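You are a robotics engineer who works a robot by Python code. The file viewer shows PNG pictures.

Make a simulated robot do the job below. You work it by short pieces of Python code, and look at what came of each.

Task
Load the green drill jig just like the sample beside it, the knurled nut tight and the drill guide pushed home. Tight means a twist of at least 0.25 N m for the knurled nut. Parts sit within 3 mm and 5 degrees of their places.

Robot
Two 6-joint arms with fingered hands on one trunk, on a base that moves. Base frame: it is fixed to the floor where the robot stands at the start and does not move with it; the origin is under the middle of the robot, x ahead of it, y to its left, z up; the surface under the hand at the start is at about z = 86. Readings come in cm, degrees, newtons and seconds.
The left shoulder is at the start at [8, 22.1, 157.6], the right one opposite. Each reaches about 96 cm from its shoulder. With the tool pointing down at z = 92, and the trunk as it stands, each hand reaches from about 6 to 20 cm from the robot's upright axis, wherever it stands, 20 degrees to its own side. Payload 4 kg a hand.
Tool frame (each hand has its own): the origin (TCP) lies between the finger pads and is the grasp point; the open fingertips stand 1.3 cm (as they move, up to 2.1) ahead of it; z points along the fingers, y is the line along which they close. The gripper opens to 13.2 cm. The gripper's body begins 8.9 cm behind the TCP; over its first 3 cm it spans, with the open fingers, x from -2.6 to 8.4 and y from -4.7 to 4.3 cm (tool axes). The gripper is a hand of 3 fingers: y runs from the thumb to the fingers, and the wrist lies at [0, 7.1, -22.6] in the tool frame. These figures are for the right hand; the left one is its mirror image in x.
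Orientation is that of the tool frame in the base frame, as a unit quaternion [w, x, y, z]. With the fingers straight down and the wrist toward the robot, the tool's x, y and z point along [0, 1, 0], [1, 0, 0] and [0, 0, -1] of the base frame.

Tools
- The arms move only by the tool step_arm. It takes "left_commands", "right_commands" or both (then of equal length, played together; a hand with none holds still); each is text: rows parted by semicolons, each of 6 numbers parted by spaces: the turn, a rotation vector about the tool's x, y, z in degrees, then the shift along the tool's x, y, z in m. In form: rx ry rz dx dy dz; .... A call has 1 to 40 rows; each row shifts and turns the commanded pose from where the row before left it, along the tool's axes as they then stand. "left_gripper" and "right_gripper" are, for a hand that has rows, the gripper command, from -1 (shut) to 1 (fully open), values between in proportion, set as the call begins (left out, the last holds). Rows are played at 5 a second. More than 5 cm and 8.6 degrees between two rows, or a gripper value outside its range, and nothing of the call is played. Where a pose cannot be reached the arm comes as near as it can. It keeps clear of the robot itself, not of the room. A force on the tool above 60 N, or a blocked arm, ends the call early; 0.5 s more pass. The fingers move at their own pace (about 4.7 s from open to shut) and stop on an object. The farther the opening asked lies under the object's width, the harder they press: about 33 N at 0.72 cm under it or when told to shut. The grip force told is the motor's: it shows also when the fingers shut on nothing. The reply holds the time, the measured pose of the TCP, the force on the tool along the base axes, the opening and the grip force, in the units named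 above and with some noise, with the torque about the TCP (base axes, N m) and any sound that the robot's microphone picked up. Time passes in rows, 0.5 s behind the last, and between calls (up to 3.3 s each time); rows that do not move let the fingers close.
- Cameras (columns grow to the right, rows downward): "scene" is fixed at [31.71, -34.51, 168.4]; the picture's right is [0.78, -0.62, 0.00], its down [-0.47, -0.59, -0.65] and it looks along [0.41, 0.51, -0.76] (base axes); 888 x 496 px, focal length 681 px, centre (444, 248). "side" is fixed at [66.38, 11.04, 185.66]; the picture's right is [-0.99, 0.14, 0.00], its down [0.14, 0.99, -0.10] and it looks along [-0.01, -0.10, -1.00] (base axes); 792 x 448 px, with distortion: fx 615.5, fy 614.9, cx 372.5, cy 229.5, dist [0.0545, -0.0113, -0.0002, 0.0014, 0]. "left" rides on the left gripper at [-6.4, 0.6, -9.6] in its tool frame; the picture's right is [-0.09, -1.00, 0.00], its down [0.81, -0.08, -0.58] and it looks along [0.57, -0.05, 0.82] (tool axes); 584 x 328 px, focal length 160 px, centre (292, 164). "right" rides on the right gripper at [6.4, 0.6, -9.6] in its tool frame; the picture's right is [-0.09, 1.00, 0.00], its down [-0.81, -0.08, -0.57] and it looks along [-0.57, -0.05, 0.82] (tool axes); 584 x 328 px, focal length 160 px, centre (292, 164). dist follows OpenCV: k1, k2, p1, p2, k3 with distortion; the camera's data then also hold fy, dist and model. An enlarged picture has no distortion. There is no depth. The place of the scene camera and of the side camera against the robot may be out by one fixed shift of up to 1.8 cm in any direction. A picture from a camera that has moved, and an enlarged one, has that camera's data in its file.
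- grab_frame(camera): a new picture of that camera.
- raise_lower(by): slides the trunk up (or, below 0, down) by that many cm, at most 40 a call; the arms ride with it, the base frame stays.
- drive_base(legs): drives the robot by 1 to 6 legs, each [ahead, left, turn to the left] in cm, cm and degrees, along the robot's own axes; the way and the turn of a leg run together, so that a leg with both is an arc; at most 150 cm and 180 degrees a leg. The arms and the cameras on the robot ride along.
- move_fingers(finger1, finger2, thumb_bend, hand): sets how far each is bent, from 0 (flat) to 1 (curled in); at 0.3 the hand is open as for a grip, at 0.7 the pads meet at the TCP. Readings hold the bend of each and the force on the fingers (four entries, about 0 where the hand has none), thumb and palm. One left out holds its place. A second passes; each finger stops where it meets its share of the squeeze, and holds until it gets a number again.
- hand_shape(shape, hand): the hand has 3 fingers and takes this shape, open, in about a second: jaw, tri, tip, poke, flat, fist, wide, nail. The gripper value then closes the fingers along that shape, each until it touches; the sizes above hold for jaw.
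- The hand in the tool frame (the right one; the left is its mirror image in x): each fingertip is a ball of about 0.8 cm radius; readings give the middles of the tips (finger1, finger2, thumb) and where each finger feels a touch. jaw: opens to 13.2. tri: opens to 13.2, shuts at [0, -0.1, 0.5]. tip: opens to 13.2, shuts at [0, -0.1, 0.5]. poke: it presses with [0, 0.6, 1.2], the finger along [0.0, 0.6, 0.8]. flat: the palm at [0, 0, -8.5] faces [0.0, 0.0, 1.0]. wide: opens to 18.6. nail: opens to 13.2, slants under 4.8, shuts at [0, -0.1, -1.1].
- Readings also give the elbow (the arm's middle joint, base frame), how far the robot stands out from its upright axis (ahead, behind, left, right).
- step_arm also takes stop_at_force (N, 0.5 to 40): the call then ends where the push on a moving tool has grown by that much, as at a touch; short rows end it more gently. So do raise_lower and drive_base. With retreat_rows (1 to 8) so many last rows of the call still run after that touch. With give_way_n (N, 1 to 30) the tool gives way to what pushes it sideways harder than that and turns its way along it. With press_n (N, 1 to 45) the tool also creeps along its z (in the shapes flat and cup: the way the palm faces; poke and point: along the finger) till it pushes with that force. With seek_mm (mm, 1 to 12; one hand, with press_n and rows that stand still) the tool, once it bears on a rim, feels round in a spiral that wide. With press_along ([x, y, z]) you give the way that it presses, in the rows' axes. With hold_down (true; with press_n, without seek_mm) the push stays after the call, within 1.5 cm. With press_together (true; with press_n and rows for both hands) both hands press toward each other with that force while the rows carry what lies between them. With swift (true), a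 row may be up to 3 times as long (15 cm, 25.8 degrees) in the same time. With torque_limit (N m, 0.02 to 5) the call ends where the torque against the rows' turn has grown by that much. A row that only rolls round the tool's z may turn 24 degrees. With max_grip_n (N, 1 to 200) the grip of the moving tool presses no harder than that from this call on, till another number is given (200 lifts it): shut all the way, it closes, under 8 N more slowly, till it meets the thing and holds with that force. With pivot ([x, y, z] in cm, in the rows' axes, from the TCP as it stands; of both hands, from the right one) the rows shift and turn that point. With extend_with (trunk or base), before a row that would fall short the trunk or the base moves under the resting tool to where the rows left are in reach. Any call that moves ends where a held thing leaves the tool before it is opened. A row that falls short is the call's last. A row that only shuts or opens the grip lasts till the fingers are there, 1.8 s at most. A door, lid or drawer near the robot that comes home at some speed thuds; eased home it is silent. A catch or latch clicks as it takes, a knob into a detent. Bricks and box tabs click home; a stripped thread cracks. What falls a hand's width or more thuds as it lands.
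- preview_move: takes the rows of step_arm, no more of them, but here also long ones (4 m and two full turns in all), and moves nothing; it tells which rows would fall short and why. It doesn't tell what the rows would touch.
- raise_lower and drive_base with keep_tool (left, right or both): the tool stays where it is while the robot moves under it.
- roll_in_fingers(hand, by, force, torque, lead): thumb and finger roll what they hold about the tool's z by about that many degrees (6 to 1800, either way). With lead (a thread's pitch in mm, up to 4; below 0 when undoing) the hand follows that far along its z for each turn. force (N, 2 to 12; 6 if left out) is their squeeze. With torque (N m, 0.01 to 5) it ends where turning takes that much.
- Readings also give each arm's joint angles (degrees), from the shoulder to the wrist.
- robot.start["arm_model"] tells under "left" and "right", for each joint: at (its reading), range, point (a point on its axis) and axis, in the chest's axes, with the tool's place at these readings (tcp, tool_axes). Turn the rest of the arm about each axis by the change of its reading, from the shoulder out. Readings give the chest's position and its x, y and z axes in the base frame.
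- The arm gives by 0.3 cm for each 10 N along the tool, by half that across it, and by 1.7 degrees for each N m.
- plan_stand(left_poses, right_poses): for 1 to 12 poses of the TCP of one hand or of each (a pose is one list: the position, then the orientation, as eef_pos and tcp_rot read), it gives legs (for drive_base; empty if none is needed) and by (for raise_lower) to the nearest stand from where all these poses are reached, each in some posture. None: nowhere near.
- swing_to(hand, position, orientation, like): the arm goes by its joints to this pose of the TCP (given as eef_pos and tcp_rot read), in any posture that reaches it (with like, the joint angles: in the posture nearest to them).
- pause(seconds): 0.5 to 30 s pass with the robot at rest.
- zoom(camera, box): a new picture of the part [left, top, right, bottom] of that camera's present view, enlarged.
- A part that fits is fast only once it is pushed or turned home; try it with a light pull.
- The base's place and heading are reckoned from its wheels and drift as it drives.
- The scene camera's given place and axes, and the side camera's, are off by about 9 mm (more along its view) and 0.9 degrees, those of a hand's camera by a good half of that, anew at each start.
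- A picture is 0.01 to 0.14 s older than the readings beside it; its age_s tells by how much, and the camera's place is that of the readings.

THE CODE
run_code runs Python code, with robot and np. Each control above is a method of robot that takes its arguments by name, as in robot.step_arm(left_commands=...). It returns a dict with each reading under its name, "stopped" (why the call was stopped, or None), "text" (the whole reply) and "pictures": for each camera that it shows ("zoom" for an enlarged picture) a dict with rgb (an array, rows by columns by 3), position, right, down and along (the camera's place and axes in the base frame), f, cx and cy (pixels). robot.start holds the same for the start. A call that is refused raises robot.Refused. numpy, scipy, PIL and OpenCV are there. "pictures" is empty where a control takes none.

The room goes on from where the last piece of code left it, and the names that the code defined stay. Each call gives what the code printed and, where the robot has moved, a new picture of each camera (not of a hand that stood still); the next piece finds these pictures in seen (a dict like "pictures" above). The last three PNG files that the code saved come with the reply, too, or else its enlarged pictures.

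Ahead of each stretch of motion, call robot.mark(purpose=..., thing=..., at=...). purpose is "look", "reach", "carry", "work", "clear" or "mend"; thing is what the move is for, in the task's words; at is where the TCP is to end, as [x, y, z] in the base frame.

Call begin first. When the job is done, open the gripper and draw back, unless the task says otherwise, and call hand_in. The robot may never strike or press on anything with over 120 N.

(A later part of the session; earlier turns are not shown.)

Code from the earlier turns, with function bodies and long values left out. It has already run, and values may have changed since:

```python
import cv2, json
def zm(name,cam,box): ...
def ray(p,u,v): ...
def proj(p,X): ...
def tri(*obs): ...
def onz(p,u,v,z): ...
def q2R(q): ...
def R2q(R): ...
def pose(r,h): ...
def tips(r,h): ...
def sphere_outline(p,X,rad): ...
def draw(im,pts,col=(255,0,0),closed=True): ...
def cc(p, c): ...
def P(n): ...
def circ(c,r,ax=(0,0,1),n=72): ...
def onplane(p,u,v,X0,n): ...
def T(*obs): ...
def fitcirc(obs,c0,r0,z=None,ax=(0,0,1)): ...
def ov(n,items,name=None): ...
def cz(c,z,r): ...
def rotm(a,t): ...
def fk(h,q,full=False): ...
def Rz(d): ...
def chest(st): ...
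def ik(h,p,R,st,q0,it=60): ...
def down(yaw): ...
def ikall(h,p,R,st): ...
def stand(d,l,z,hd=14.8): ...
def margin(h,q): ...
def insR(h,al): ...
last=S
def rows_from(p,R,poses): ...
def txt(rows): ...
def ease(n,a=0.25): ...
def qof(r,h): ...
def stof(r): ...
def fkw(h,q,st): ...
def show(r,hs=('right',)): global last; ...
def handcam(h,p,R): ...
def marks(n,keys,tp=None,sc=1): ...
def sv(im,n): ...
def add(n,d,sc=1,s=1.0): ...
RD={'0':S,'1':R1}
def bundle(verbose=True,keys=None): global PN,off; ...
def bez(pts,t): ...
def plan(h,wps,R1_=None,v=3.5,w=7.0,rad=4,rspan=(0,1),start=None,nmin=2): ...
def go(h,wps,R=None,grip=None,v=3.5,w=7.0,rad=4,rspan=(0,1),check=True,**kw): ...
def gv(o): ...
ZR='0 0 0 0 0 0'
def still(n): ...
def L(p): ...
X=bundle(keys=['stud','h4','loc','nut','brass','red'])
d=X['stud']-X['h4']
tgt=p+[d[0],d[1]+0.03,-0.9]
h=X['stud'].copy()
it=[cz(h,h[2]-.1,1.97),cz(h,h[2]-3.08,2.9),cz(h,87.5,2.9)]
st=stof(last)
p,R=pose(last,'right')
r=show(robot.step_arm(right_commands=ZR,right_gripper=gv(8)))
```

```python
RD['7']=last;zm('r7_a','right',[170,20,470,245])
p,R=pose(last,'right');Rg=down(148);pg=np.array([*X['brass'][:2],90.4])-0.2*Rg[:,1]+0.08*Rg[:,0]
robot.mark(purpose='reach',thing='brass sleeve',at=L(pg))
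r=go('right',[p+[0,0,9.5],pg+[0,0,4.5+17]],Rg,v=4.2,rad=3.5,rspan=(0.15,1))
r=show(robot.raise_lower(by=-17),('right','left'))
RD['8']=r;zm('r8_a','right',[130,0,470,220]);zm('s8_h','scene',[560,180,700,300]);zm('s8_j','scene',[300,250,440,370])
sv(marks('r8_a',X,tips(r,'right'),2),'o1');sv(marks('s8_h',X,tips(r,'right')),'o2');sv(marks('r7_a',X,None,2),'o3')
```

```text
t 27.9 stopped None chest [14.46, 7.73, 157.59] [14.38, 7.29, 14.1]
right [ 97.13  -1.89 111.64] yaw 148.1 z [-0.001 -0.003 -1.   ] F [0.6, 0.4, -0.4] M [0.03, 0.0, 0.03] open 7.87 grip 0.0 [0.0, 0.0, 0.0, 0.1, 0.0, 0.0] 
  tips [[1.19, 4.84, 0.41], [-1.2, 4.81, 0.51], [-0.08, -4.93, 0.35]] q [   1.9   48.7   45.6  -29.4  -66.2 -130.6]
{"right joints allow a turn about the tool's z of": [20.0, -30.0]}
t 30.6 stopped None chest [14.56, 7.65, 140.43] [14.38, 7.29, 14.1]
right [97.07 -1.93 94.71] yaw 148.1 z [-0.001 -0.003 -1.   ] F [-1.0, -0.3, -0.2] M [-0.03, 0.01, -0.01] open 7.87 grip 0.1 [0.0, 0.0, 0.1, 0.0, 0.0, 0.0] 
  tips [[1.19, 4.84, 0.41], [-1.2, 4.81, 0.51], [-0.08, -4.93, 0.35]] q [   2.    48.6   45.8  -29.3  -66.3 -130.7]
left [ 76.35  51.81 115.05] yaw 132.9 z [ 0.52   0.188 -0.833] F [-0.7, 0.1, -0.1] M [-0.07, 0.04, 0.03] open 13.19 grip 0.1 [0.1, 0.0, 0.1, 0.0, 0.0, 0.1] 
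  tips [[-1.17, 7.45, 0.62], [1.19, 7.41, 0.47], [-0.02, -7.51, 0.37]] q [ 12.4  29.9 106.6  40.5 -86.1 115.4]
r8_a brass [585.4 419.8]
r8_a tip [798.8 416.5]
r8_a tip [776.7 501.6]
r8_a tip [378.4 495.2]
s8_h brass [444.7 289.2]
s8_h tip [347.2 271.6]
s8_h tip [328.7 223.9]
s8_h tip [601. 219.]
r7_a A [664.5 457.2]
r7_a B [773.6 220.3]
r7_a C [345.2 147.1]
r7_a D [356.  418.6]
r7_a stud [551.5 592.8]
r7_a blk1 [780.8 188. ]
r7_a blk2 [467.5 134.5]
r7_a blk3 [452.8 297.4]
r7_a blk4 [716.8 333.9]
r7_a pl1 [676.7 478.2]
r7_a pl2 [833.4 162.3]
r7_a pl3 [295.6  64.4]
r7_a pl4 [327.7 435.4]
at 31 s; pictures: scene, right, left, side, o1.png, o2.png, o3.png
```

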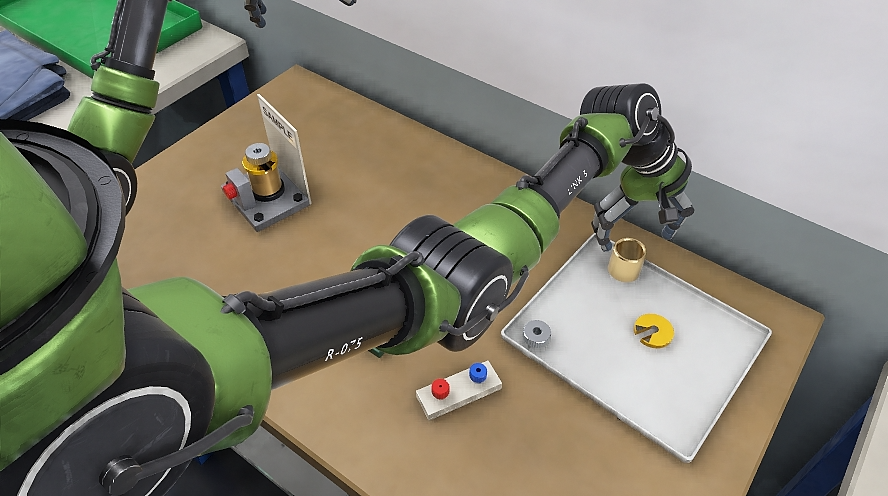

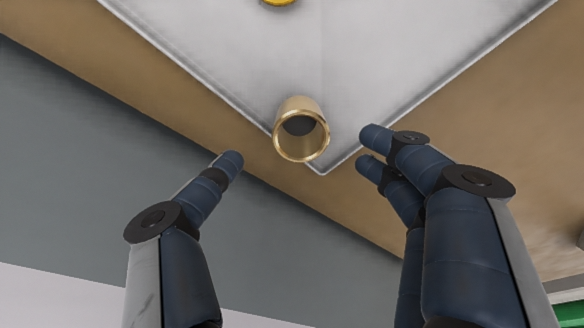

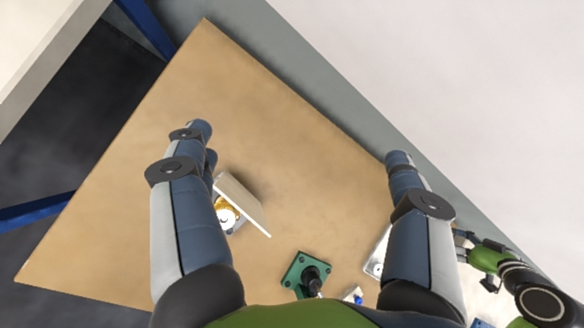

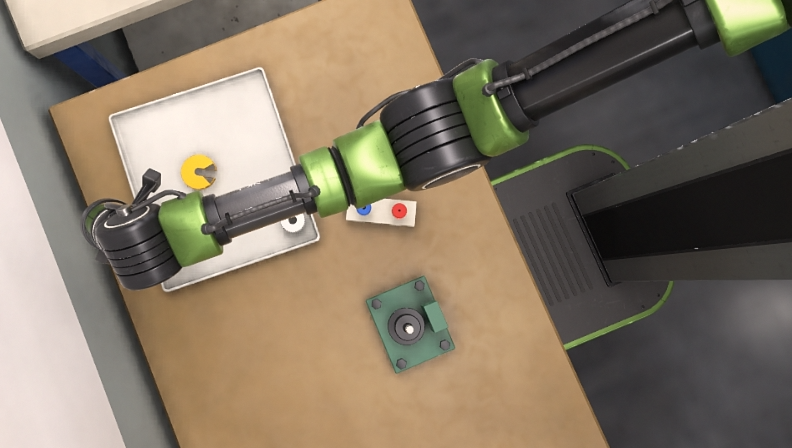

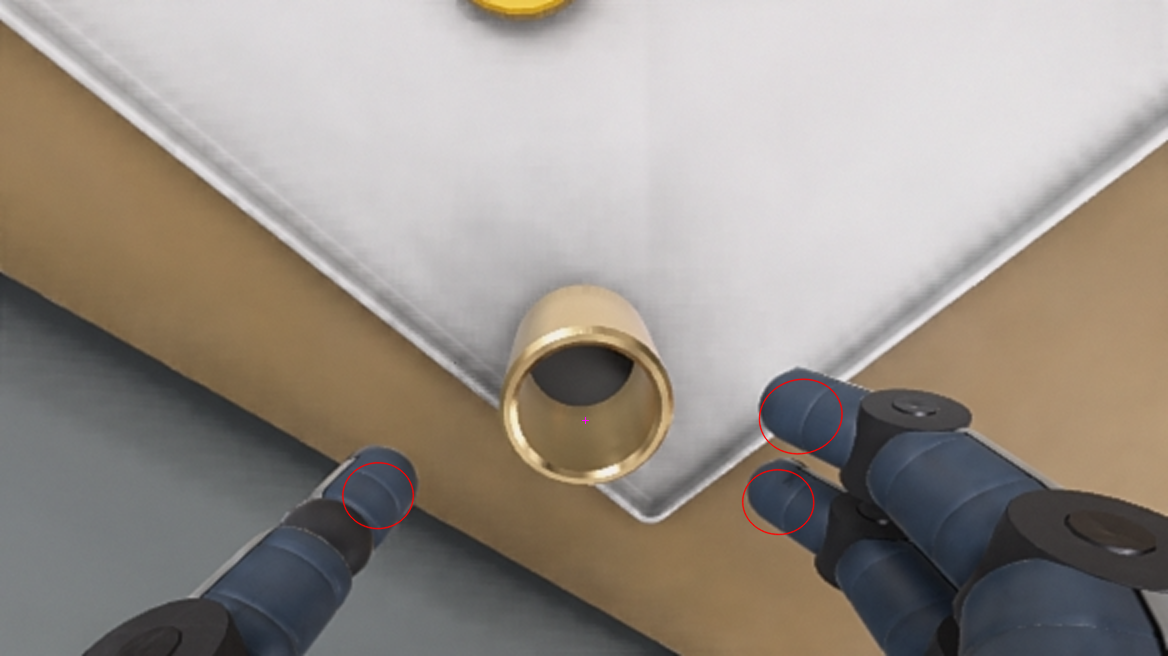

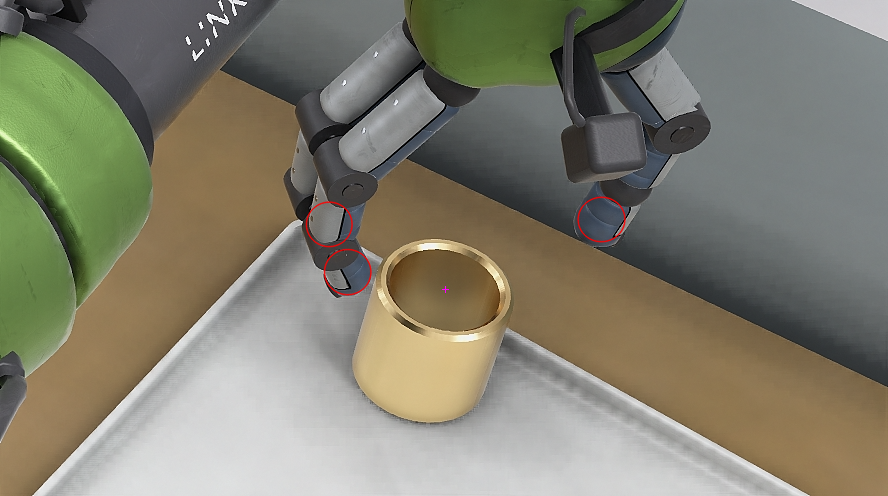

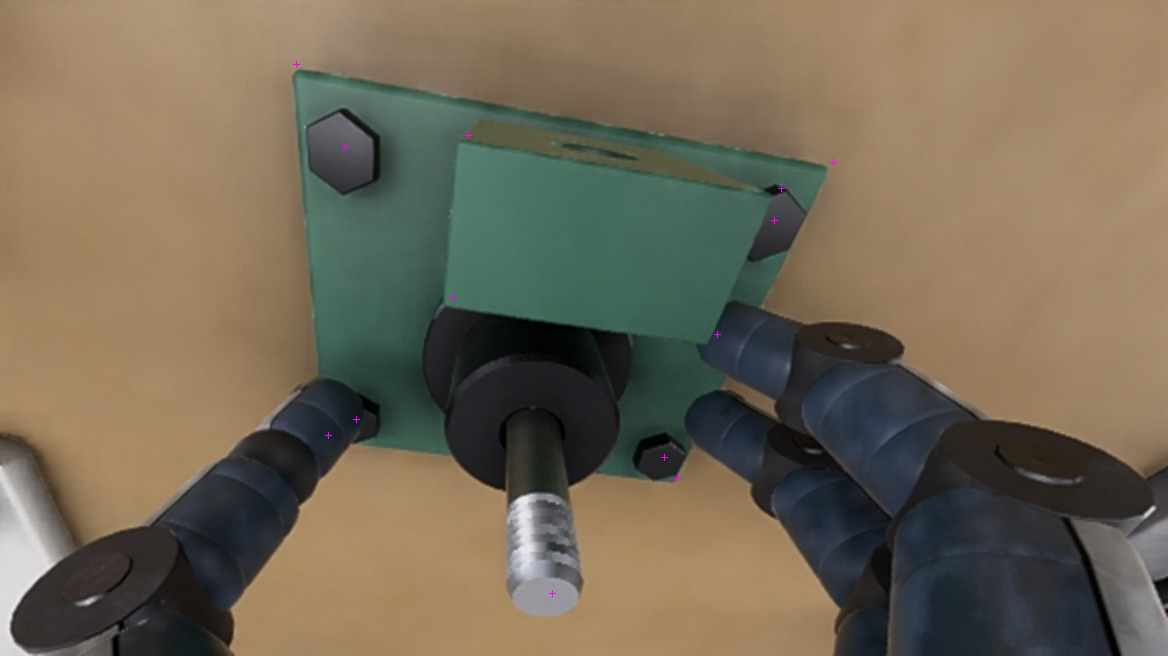

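```python
add('r7_a',dict(A=(660,459),C=(340,152),stud=(546,596),blk1=(772,194),blk2=(458,141),blk3=(444,305),blk4=(708,343)),2)
add('r8_a',dict(brass=(587,416)),2)
r=go('right',[pg],None,v=1.6)
r=show(robot.step_arm(right_commands=ZR,right_gripper=-1,max_grip_n=20))
RD['9']=r;zm('r9_a','right',[200,70,420,230])
sv(marks('r9_a',X,tips(r,'right'),2),'o1')
```

```text
t 31.9 stopped None chest [14.59, 7.66, 140.42] [14.38, 7.29, 14.1]
right [97.06 -1.8  90.21] yaw 148.3 z [-0.001  0.002 -1.   ] F [0.6, 0.1, -0.3] M [0.02, 0.0, 0.0] open 7.87 grip 0.0 [0.0, 0.0, 0.1, 0.0, 0.0, 0.0] 
  tips [[1.19, 4.84, 0.41], [-1.2, 4.81, 0.51], [-0.08, -4.93, 0.35]] q [   2.1   50.    35.9  -31.3  -58.6 -125.8]
{"right joints allow a turn about the tool's z of": [10.0, -30.0]}
t 34.7 stopped None chest [14.56, 7.61, 140.67] [14.38, 7.29, 14.1]
right [97.04 -1.84 90.16] yaw 148.3 z [-0.001  0.002 -1.   ] F [-0.2, -0.7, -0.3] M [-0.03, 0.04, -0.01] open 4.28 grip 19.4 [8.9, 10.1, 0.1, 0.0, 18.9, 0.1] 
  tips [[1.2, 3.01, 0.43], [-1.27, 2.99, 0.48], [-0.06, -2.76, 0.31]] q [   2.1   49.9   36.1  -31.2  -58.7 -126. ]
{'left_mean force': [0.15, 0.02, 0.21], 'right_mean force': [-0.21, 0.13, -0.06], 'right_touch': [[0.85, 2.5, 0.49], [-1.05, 2.57, 0.53], [-0.01, -2.13, 0.33]], "right joints allow a turn about the tool's z of": [10.0, -30.0]}
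r9_a brass [566.2 411.2]
r9_a tip [732.4 283.9]
r9_a tip [716.8 403.1]
r9_a tip [396.9 377.5]
at 35 s; pictures: scene, right, side, r9_a.png, o1.png
```

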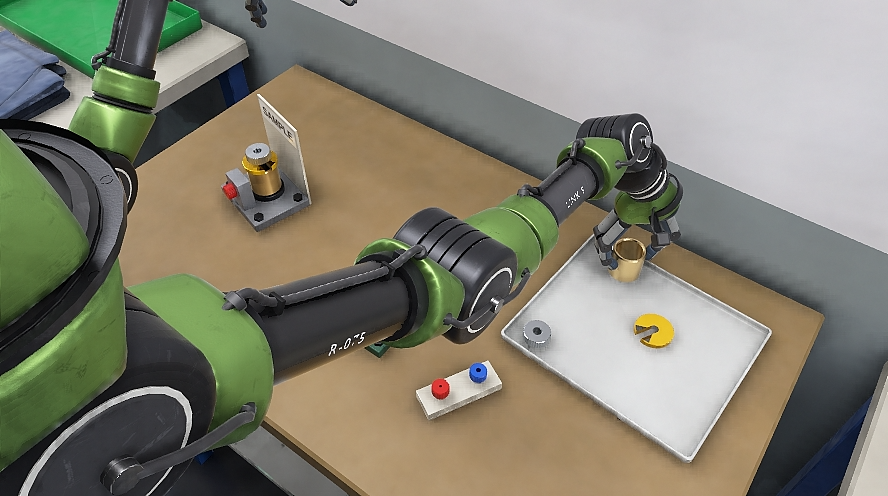

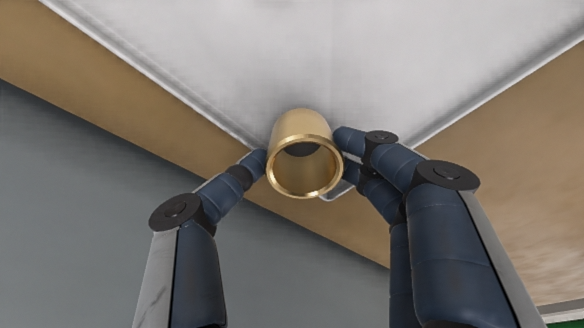

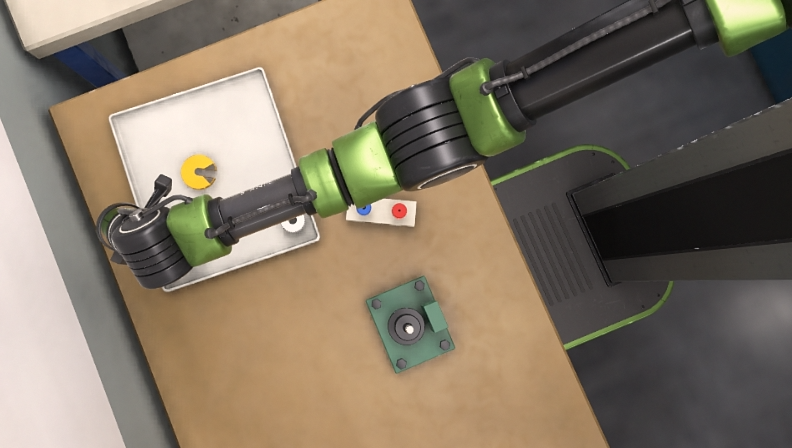

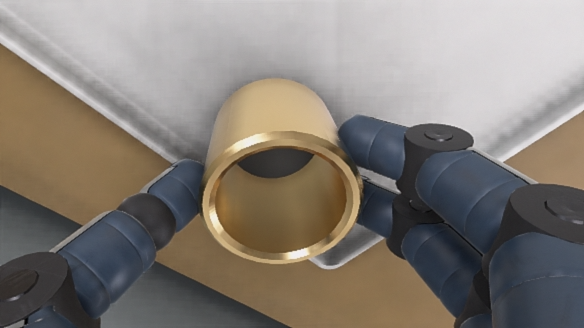

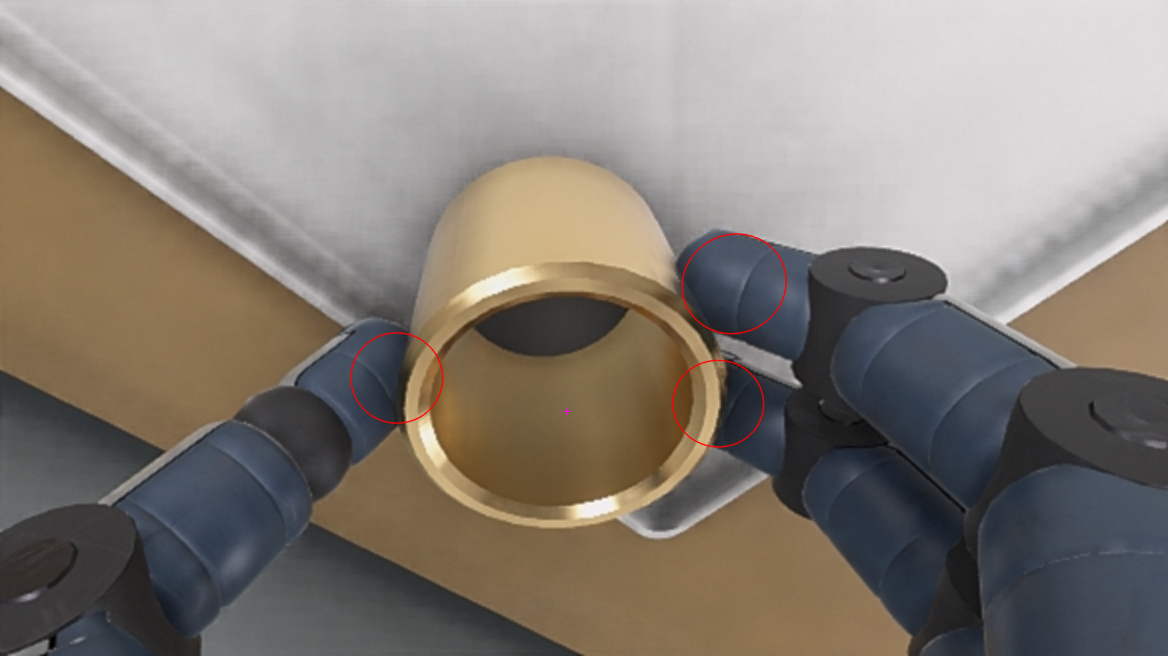

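```python
robot.mark(purpose='carry',thing='brass sleeve',at=[61.95,16.65,92.3])
r=show(robot.raise_lower(by=17))
tg=np.array([61.95,16.62,96.2])
r=go('right',[tg+[0,0,6.3],tg],down(120),v=3.6,rad=2.5,rspan=(0,0.88))
RD['10']=r;zm('r10_a','right',[190,30,440,215]);zm('s10_h','scene',[310,225,440,345]);zm('l10_a','left',[255,210,345,285])
h=X['stud'].copy();h[2]=r['right_eef_pos'][2]+1.1;it=[cz(h,h[2]-.1,2.5),cz(h,h[2]-.1,2.0),cz(h,h[2]-4.7,2.5)]
ov('s10_h',it,'o1.png');sv(cv2.resize(ov('r10_a',it),None,fx=2,fy=2),'o2');sv(cv2.resize(ov('l10_a',it),None,fx=2,fy=2),'o3')
```

```text
t 37.2 stopped None chest [14.71, 7.71, 157.78] [14.38, 7.29, 14.1]
right [ 97.13  -1.95 107.27] yaw 148.3 z [ 0.001  0.003 -1.   ] F [-0.3, -0.2, -2.5] M [0.01, 0.01, 0.02] open 4.28 grip 19.9 [9.0, 10.1, 0.0, 0.0, 18.9, 0.1] 
  tips [[1.2, 3.01, 0.43], [-1.27, 2.99, 0.48], [-0.06, -2.76, 0.31]] q [   2.1   49.9   36.   -31.3  -58.6 -125.9]
{'right_touch': [[0.9, 2.54, 0.52], [-0.96, 2.55, 0.49], [0.01, -2.23, 0.29]]}
t 41.6 stopped None chest [14.38, 7.73, 157.57] [14.38, 7.29, 14.1]
right [61.93 16.73 96.31] yaw 119.7 z [-0.001 -0.002 -1.   ] F [0.2, -0.3, -3.2] M [0.01, 0.01, 0.01] open 4.28 grip 20.4 [9.0, 9.7, 0.0, 0.0, 18.6, 0.0] 
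  tips [[1.2, 3.01, 0.43], [-1.27, 2.99, 0.48], [-0.06, -2.76, 0.31]] q [ -34.    13.3   77.9  -38.7 -102.7  -76.4]
{'right_touch': [[0.95, 2.42, 0.51], [-1.04, 2.52, 0.5], [0.03, -2.17, 0.28]], "right joints allow a turn about the tool's z of": [20.0, -90.0]}
at 42 s; pictures: scene, right, left, side, o1.png, o2.png, o3.png
```

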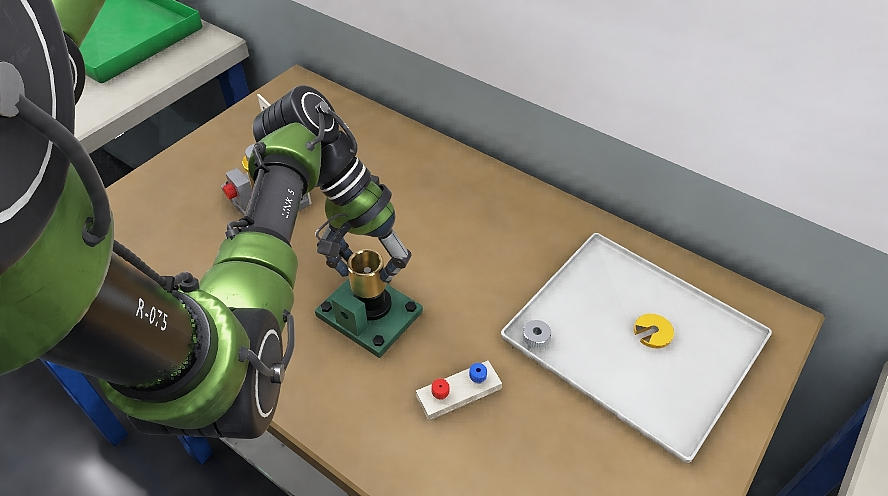

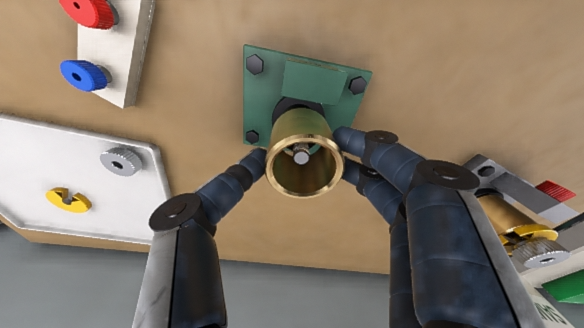

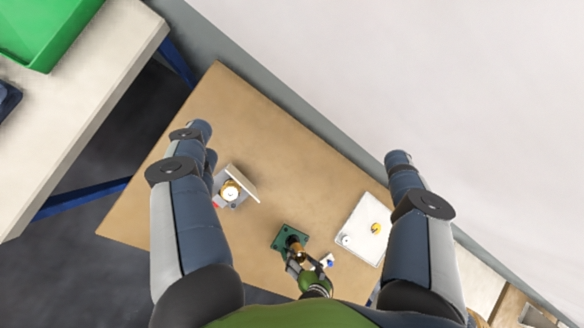

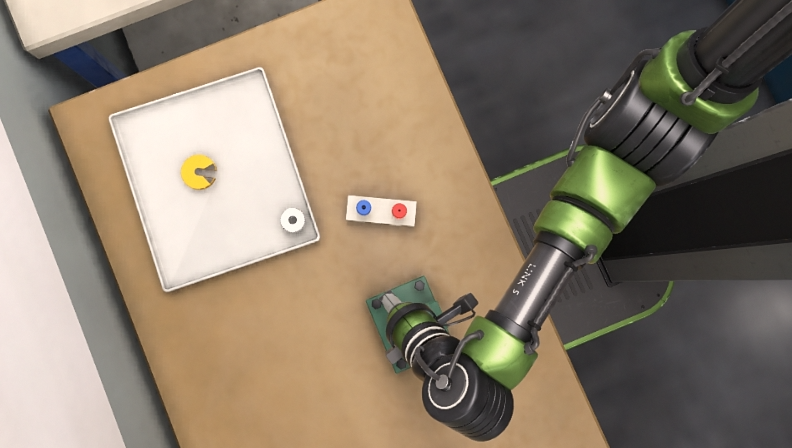

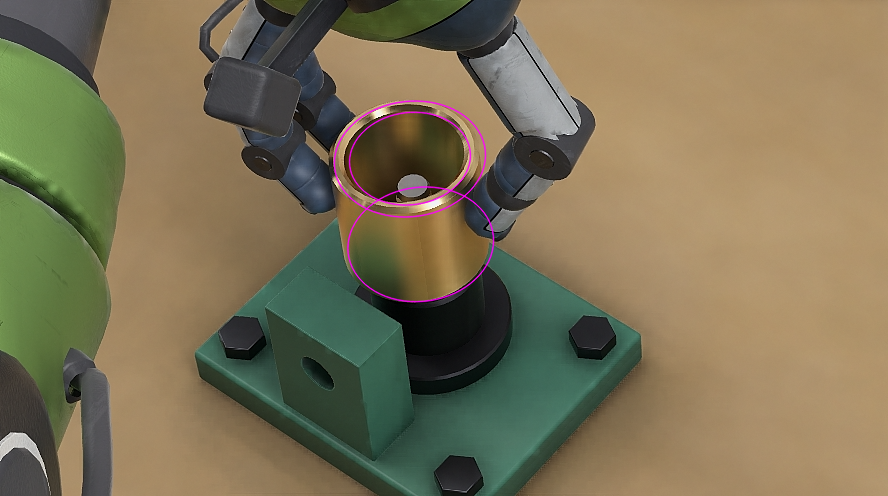

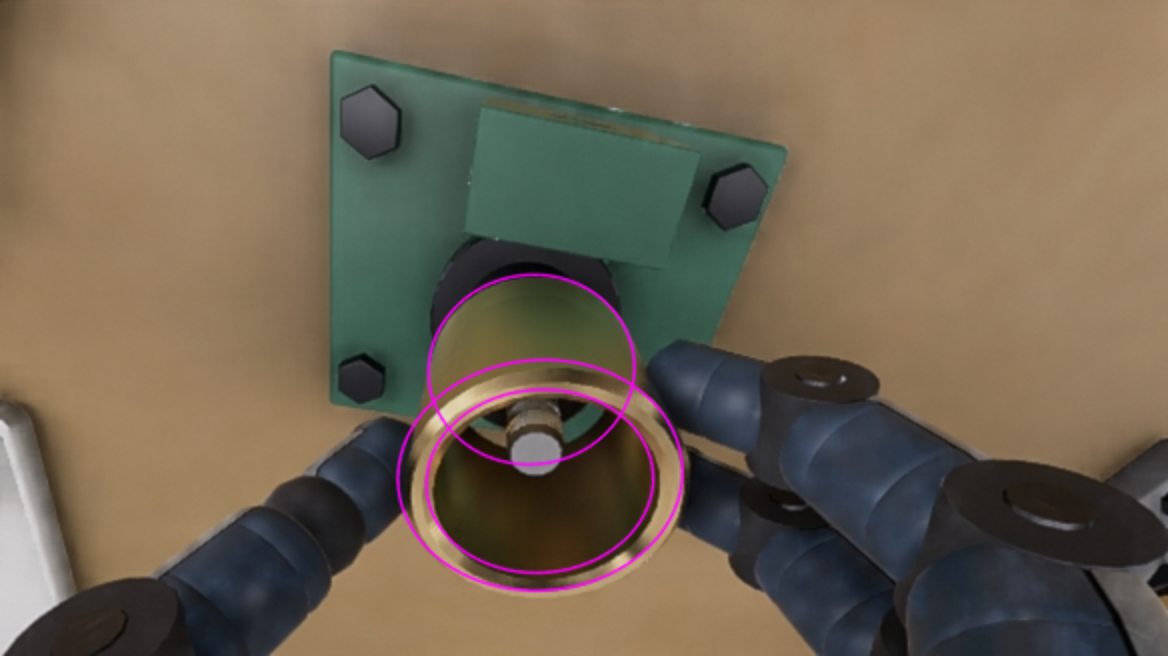

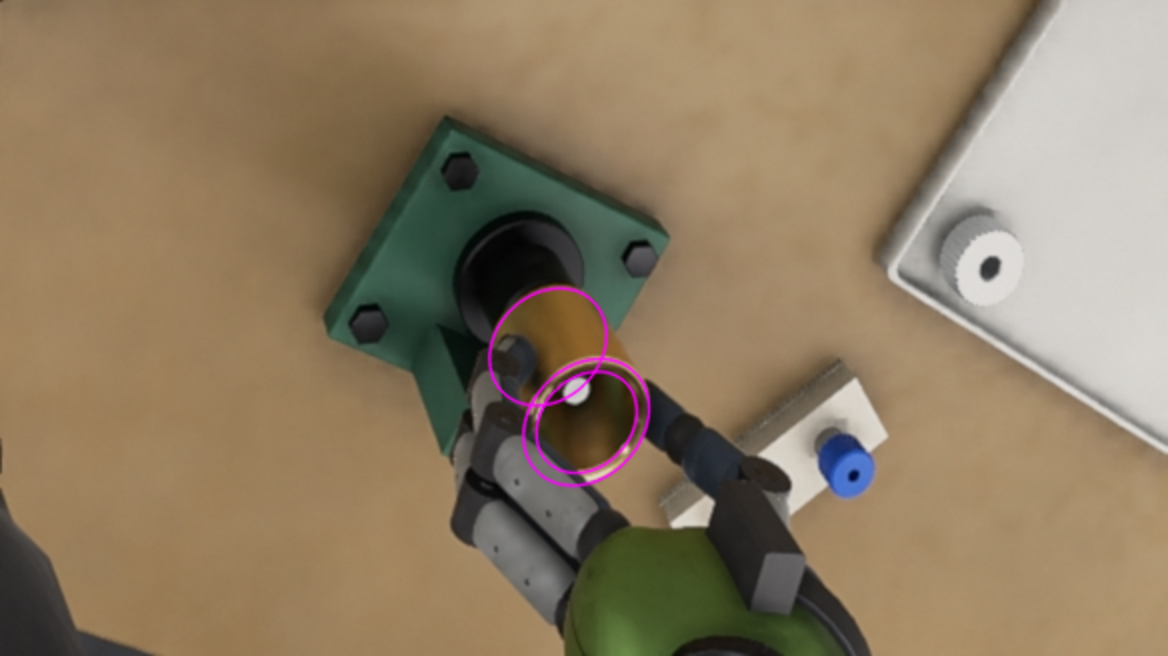

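```python
p,R=pose(last,'right');c=-0.1*R[:,1]
r=go('right',[p+c+[0,0,-0.5],p+c+[0,0,-4.5]],None,v=0.5,rad=0.2,stop_at_force=8)
RD['11']=r;zm('r11_a','right',[190,30,440,215]);zm('s11_h','scene',[305,240,445,365])
h=X['stud'].copy();h[2]=93.5;it=[cz(h,h[2]-.1,2.5),cz(h,88.65,2.5)]
ov('s11_h',it,'o1.png');sv(cv2.resize(ov('r11_a',it),None,fx=2,fy=2),'o2')
```

```text
t 44.5 stopped stopped in row 12 (right hand): the force on the tool changed by as much as was asked; the commanded pose now lies on the row's line, as far along as the tool got chest [14.41, 7.74, 157.55] [14.38, 7.29, 14.1]
right [62.15 16.64 92.4 ] yaw 119.7 z [-0.004 -0.001 -1.   ] F [-1.3, -0.3, -1.9] M [0.03, 0.02, 0.05] open 4.32 grip 19.7 [10.0, 10.3, 0.1, 0.0, 20.3, 0.1] 
  tips [[1.25, 2.99, 0.55], [-1.27, 2.99, 0.48], [-0.06, -2.76, 0.31]] q [-33.8  14.5  69.8 -37.9 -97.2 -72.2]
{'right_touch': [[0.89, 2.46, 0.45], [-1.02, 2.46, 0.49], [-0.01, -2.29, 0.34]], "right joints allow a turn about the tool's z of": [50.0, -90.0], 'stopped in row 12 (right hand)': "the force on the tool changed by as much as was asked; the commanded pose now lies on the row's line, as far along as the tool got"}
at 45 s; pictures: scene, right, side, s11_h.png, o1.png, o2.png
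```

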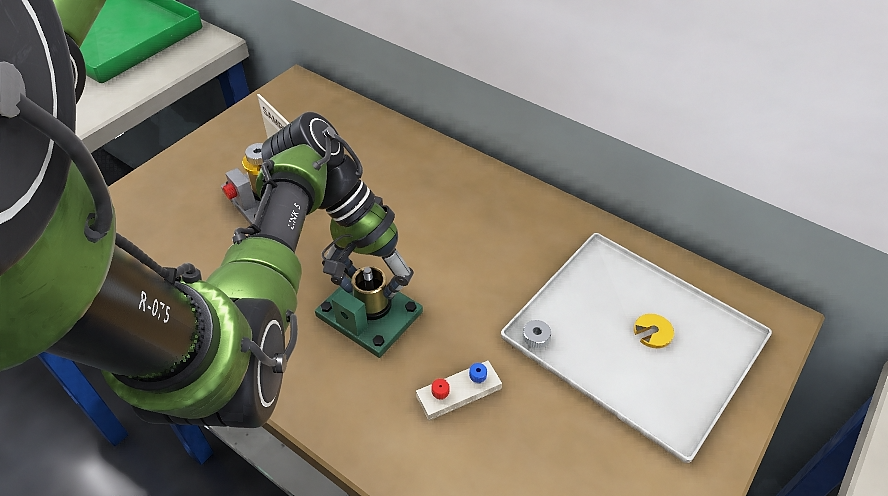

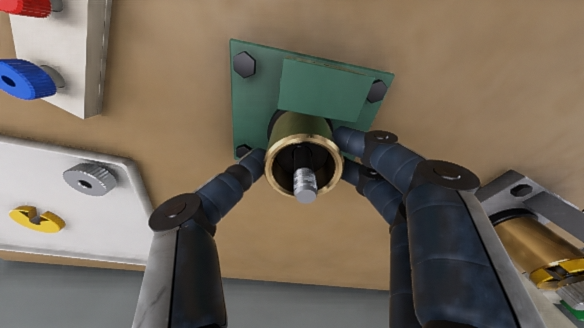

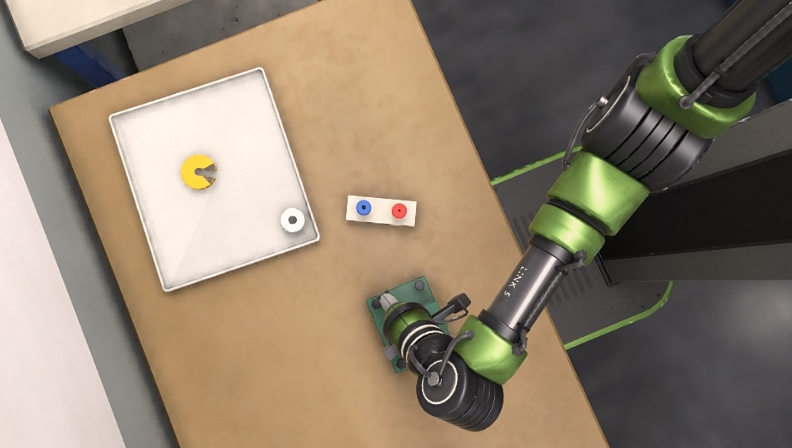

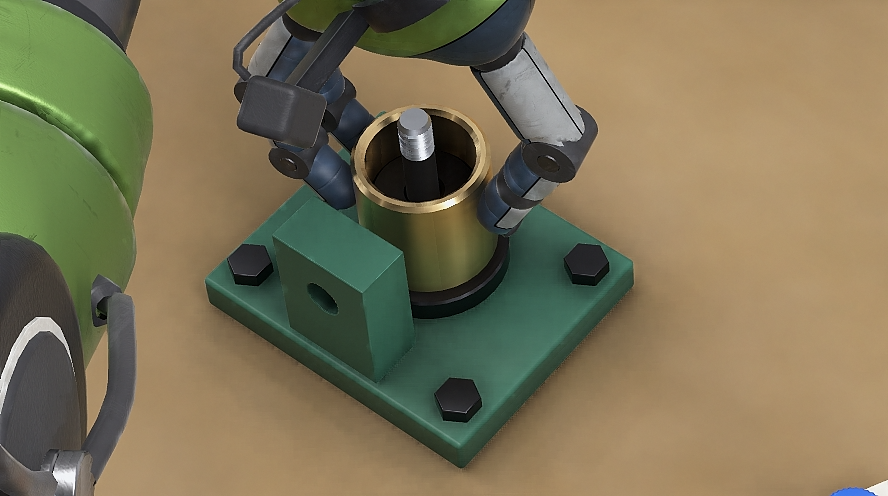

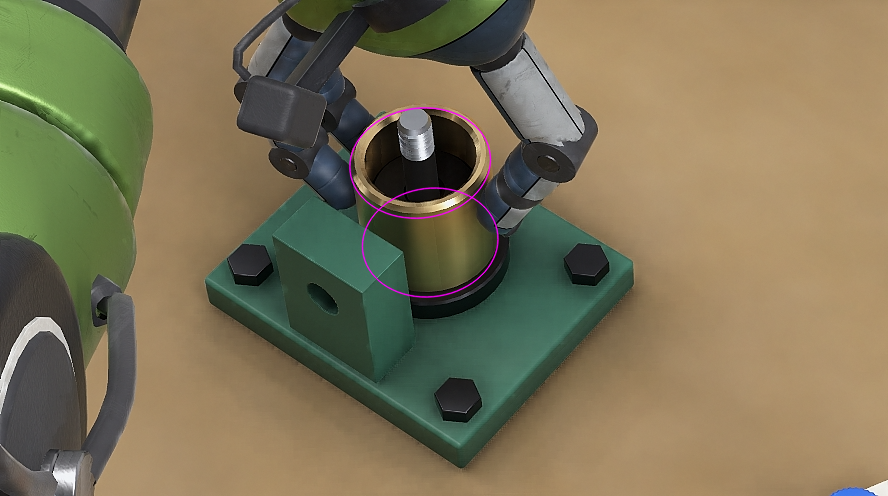

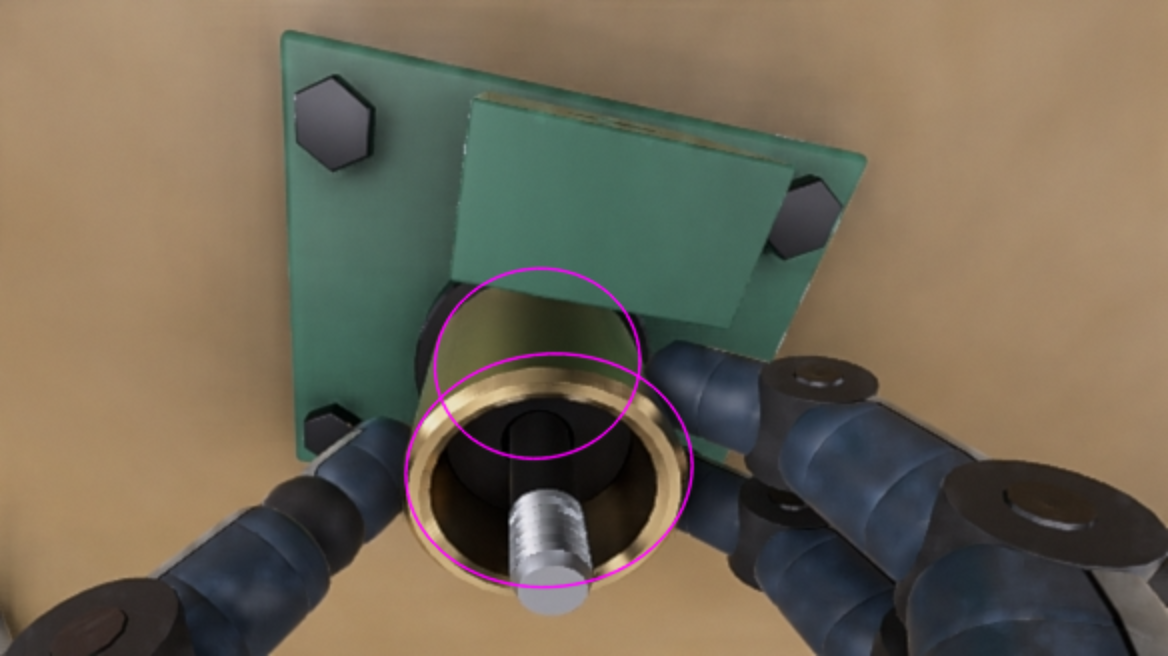

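```python
p,R=pose(last,'right')
robot.mark(purpose='clear',thing='brass sleeve',at=L(p+[0,0,7]))
r=show(robot.step_arm(right_commands=ZR,right_gripper=gv(7.2)))
RD['12']=r
# sample slot: upper outer corners of the slot
a=T(('s1_sample',442,180),('l1_b',655/2,457/2));b=T(('s1_sample',473,165),('l1_b',695/2,419/2));print(a,b)
m=(a[0]+b[0])/2-X['snut'];print('slot dir by centre',np.degrees(np.arctan2(m[1],m[0])))
e=X['sb3']-X['sb1']+X['sb4']-X['sb2'];print('sample heading',np.degrees(np.arctan2(e[1],e[0]))-90)
e=onz(P('s1_sample'),591,299,X['sbolt'][2])-onz(P('s1_sample'),416,389,X['sbolt'][2]);print(np.degrees(np.arctan2(e[1],e[0])))
e=onz(P('s1_sample'),490,143,94.5)-onz(P('s1_sample'),408,184,94.5);print('void corners',np.degrees(np.arctan2(e[1],e[0])))
w=X['w1']-X['w2'];print('loose slot dir',np.degrees(np.arctan2(w[1],w[0]))+90)
ex=(X['A']-X['B']+X['D']-X['C']);print('jig',np.degrees(np.arctan2(ex[1],ex[0])))
wc,_=fitcirc([('s_wash',[(400,85),(634,270),(470,403),(246,185),(560,141),(300,111)]),('t_wash',[(72,220),(185,105),(186,335),(100,143),(270,140)])],[91,-12,87.3],2.8);print(wc)
st=stof(last)
for dz in (-18,-20,-22,-24):
  for yw in (75,80,85):
    q,e=ik('right',[*wc[:2],87.7],down(yw),[*st[:3],st[3]+dz],qof(last,'right'));print(dz,yw,q.round(),round(e,2))
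for dz in (0,-8,-12):
  for yw in (195,200,205):
    q,e=ik('right',[62,16.8,99],down(yw),[*st[:3],st[3]+dz],[-35,10,90,-10,-80,-140]);print(dz,yw,q.round(),round(e,2))
```

```text
t 45.9 stopped None chest [14.34, 7.72, 157.57] [14.38, 7.29, 14.1]
right [62.12 16.6  92.36] yaw 119.7 z [-0.002 -0.001 -1.   ] F [0.1, 0.1, -0.2] M [-0.02, 0.01, 0.0] open 7.04 grip 0.0 [0.1, 0.0, 0.0, 0.1, 0.0, 0.0] 
  tips [[1.23, 4.38, 0.53], [-1.17, 4.29, 0.44], [0.02, -4.62, 0.45]] q [-33.8  14.5  69.7 -38.  -97.1 -72.1]
{'left_mean force': [-0.13, -0.12, 0.2], 'right_mean force': [-0.14, 0.13, -0.19], "right joints allow a turn about the tool's z of": [50.0, -90.0]}
(array([61.518, 45.167, 94.54 ]), array([0.028, 0.028])) (array([62.819, 45.175, 94.515]), array([0.066, 0.066]))
slot dir by centre -89.67245276453642
sample heading -0.2007213469593836
0.05364810261189682
void corners 1.2171903899183942
loose slot dir 164.3519776294274
jig 14.651097940229457
[ 91.299 -12.264  87.205   2.806]
-18 75 [  9.  58.  16. -37. -90. -64.] 0.71
-18 80 [  8.  60.  12. -38. -86. -67.] 0.06
-18 85 [  8.  54.  25. -39. -88. -75.] 0.01
-20 75 [  9.  58.  20. -37. -94. -67.] 0.01
-20 80 [  8.  54.  28. -38. -94. -73.] 0.01
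-20 85 [  8.  51.  34. -39. -93. -78.] 0.0
-22 75 [  9.  54.  30. -38. -99. -71.] 0.0
-22 80 [  8.  52.  35. -39. -98. -76.] 0.0
-22 85 [  8.  50.  39. -39. -96. -81.] 0.0
-24 75 [   9.   53.   36.  -38. -103.  -74.] 0.0
-24 80 [   8.   51.   40.  -39. -101.  -79.] 0.0
-24 85 [  8.  49.  44. -40. -99. -84.] 0.0
0 195 [ -29.    1.   97.  -20.  -64. -148.] 0.0
0 200 [ -29.    1.   98.  -16.  -62. -154.] 0.0
0 205 [ -28.    0.   98.  -12.  -61. -161.] 0.0
-8 195 [ -29.    3.  109.  -18.  -76. -153.] 0.0
-8 200 [ -29.    3.  109.  -15.  -75. -158.] 0.0
-8 205 [ -28.    2.  110.  -11.  -74. -164.] 0.0
-12 195 [ -29.    5.  113.  -18.  -82. -155.] 0.0
-12 200 [ -29.    5.  114.  -15.  -81. -160.] 0.0
-12 205 [ -28.    4.  114.  -11.  -80. -165.] 0.0
at 46 s; pictures: scene, right, side
```

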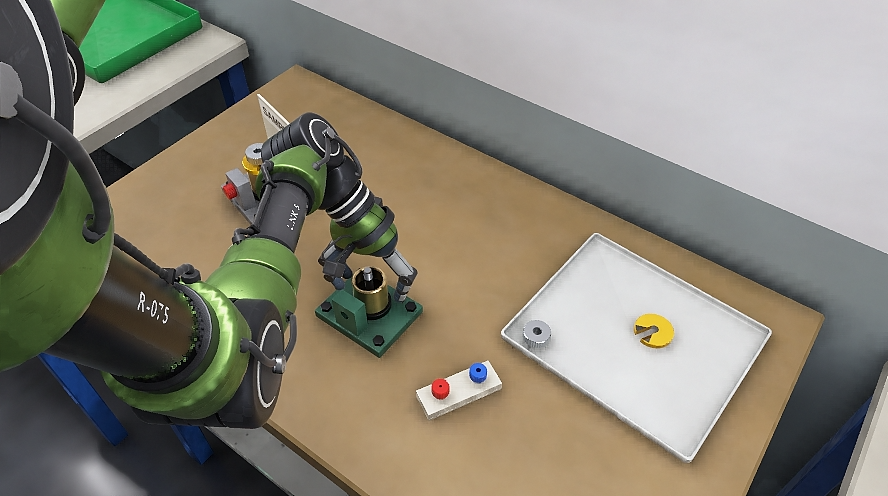

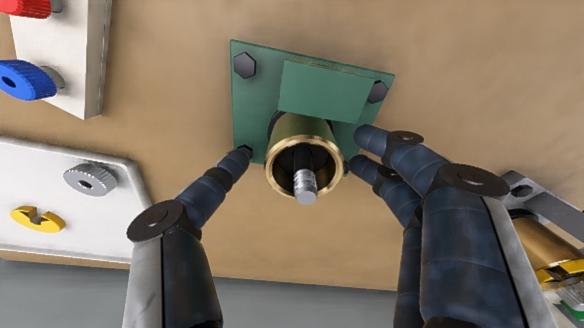

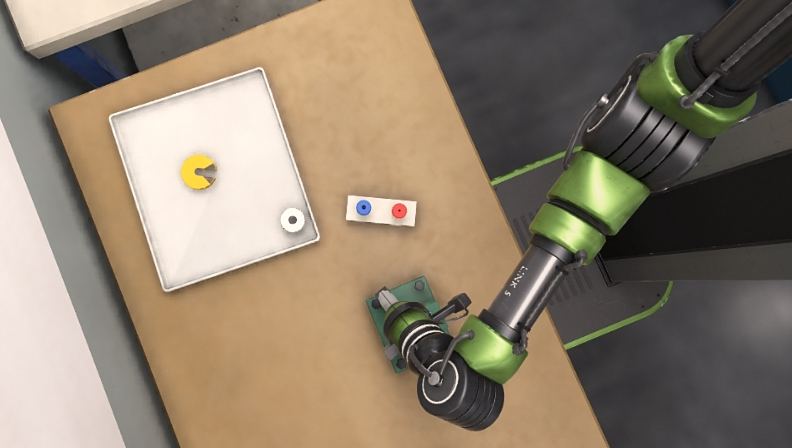

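```python
p,R=pose(last,'right');Rg=down(83);pg=np.array([*wc[:2],87.8])-0.12*Rg[:,1]+0.03*Rg[:,0]
def track(h,ps,st=None):
    q=qof(last,h);st=st or stof(last);out=[]
    for p_,R_ in ps:
        q,e=ik(h,p_,R_,st,q);out.append(np.r_[q,e])
    out=np.array(out);print('min',out.min(0).round(1),'max',out.max(0).round(1));return out
wps=[p+[0,0,8],[80,-1,102],pg+[0,0,2.5+20]]
o=track('right',plan('right',wps,Rg,v=4.2,rad=3.5,rspan=(0.35,1)))
assert o[:,6].max()<0.05 and o[:,4].min()>-112
robot.mark(purpose='reach',thing='yellow slotted washer',at=L(pg))
r=go('right',wps,Rg,v=4.2,rad=3.5,rspan=(0.35,1))
r=show(robot.raise_lower(by=-20),('right','left'))
RD['13']=r;zm('r13_a','right',[190,60,420,220]);zm('s13_h','scene',[590,270,720,375])
sv(marks('r13_a',X,tips(r,'right'),2),'o1');sv(marks('s13_h',X,tips(r,'right')),'o2')
```

```text
min [ -33.5   13.5   39.5  -40.4 -105.4  -91.6    0. ] max [  8.4  50.2  84.3 -38.  -97.7 -73.6   0. ]
t 49.9 stopped None chest [14.5, 7.56, 157.61] [14.38, 7.29, 14.1]
right [ 91.35 -12.37 110.38] yaw 83.1 z [ 0.002 -0.002 -1.   ] F [0.4, 0.0, -0.1] M [0.01, 0.01, 0.0] open 7.05 grip 0.0 [0.0, 0.1, 0.1, 0.0, 0.0, 0.0] 
  tips [[1.23, 4.38, 0.53], [-1.26, 4.46, 0.42], [0.02, -4.62, 0.45]] q [  8.3  48.4  43.9 -39.7 -99.7 -81.5]
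{"right joints allow a turn about the tool's z of": [20.0, -90.0]}
t 53.0 stopped None chest [14.4, 7.59, 137.68] [14.38, 7.29, 14.1]
right [ 91.25 -12.23  90.4 ] yaw 83.1 z [ 0.002 -0.002 -1.   ] F [-0.3, -0.1, -0.4] M [0.0, -0.02, 0.0] open 7.05 grip 0.1 [0.0, 0.0, 0.1, 0.0, 0.0, 0.0] 
  tips [[1.23, 4.38, 0.53], [-1.26, 4.46, 0.42], [0.02, -4.62, 0.45]] q [  8.2  48.3  43.9 -39.6 -99.7 -81.4]
left [ 76.28  51.73 112.04] yaw 132.9 z [ 0.521  0.186 -0.833] F [-0.3, 0.2, 0.3] M [0.0, 0.02, 0.03] open 13.19 grip 0.0 [0.0, 0.0, 0.1, 0.0, 0.0, 0.1] 
  tips [[-1.17, 7.45, 0.62], [1.19, 7.41, 0.47], [-0.02, -7.51, 0.37]] q [ 12.4  29.8 106.6  40.5 -86.  115.4]
r13_a w1 [664.  238.3]
r13_a w2 [485.1 226.3]
r13_a w3 [600.1 299.5]
r13_a w4 [536.1 293.9]
r13_a tip [840.4 315.6]
r13_a tip [822.  444.1]
r13_a tip [309.8 419.5]
s13_h loc [219.5 398.9]
s13_h w1 [352.4 258.9]
s13_h w2 [415.8 343.8]
s13_h w3 [407.7 270.6]
s13_h w4 [431.2 303.2]
s13_h tip [330.  148.4]
s13_h tip [389.2 109.9]
s13_h tip [573.1 338.9]
at 53 s; pictures: scene, right, left, side, s13_h.png, o1.png, o2.png
```

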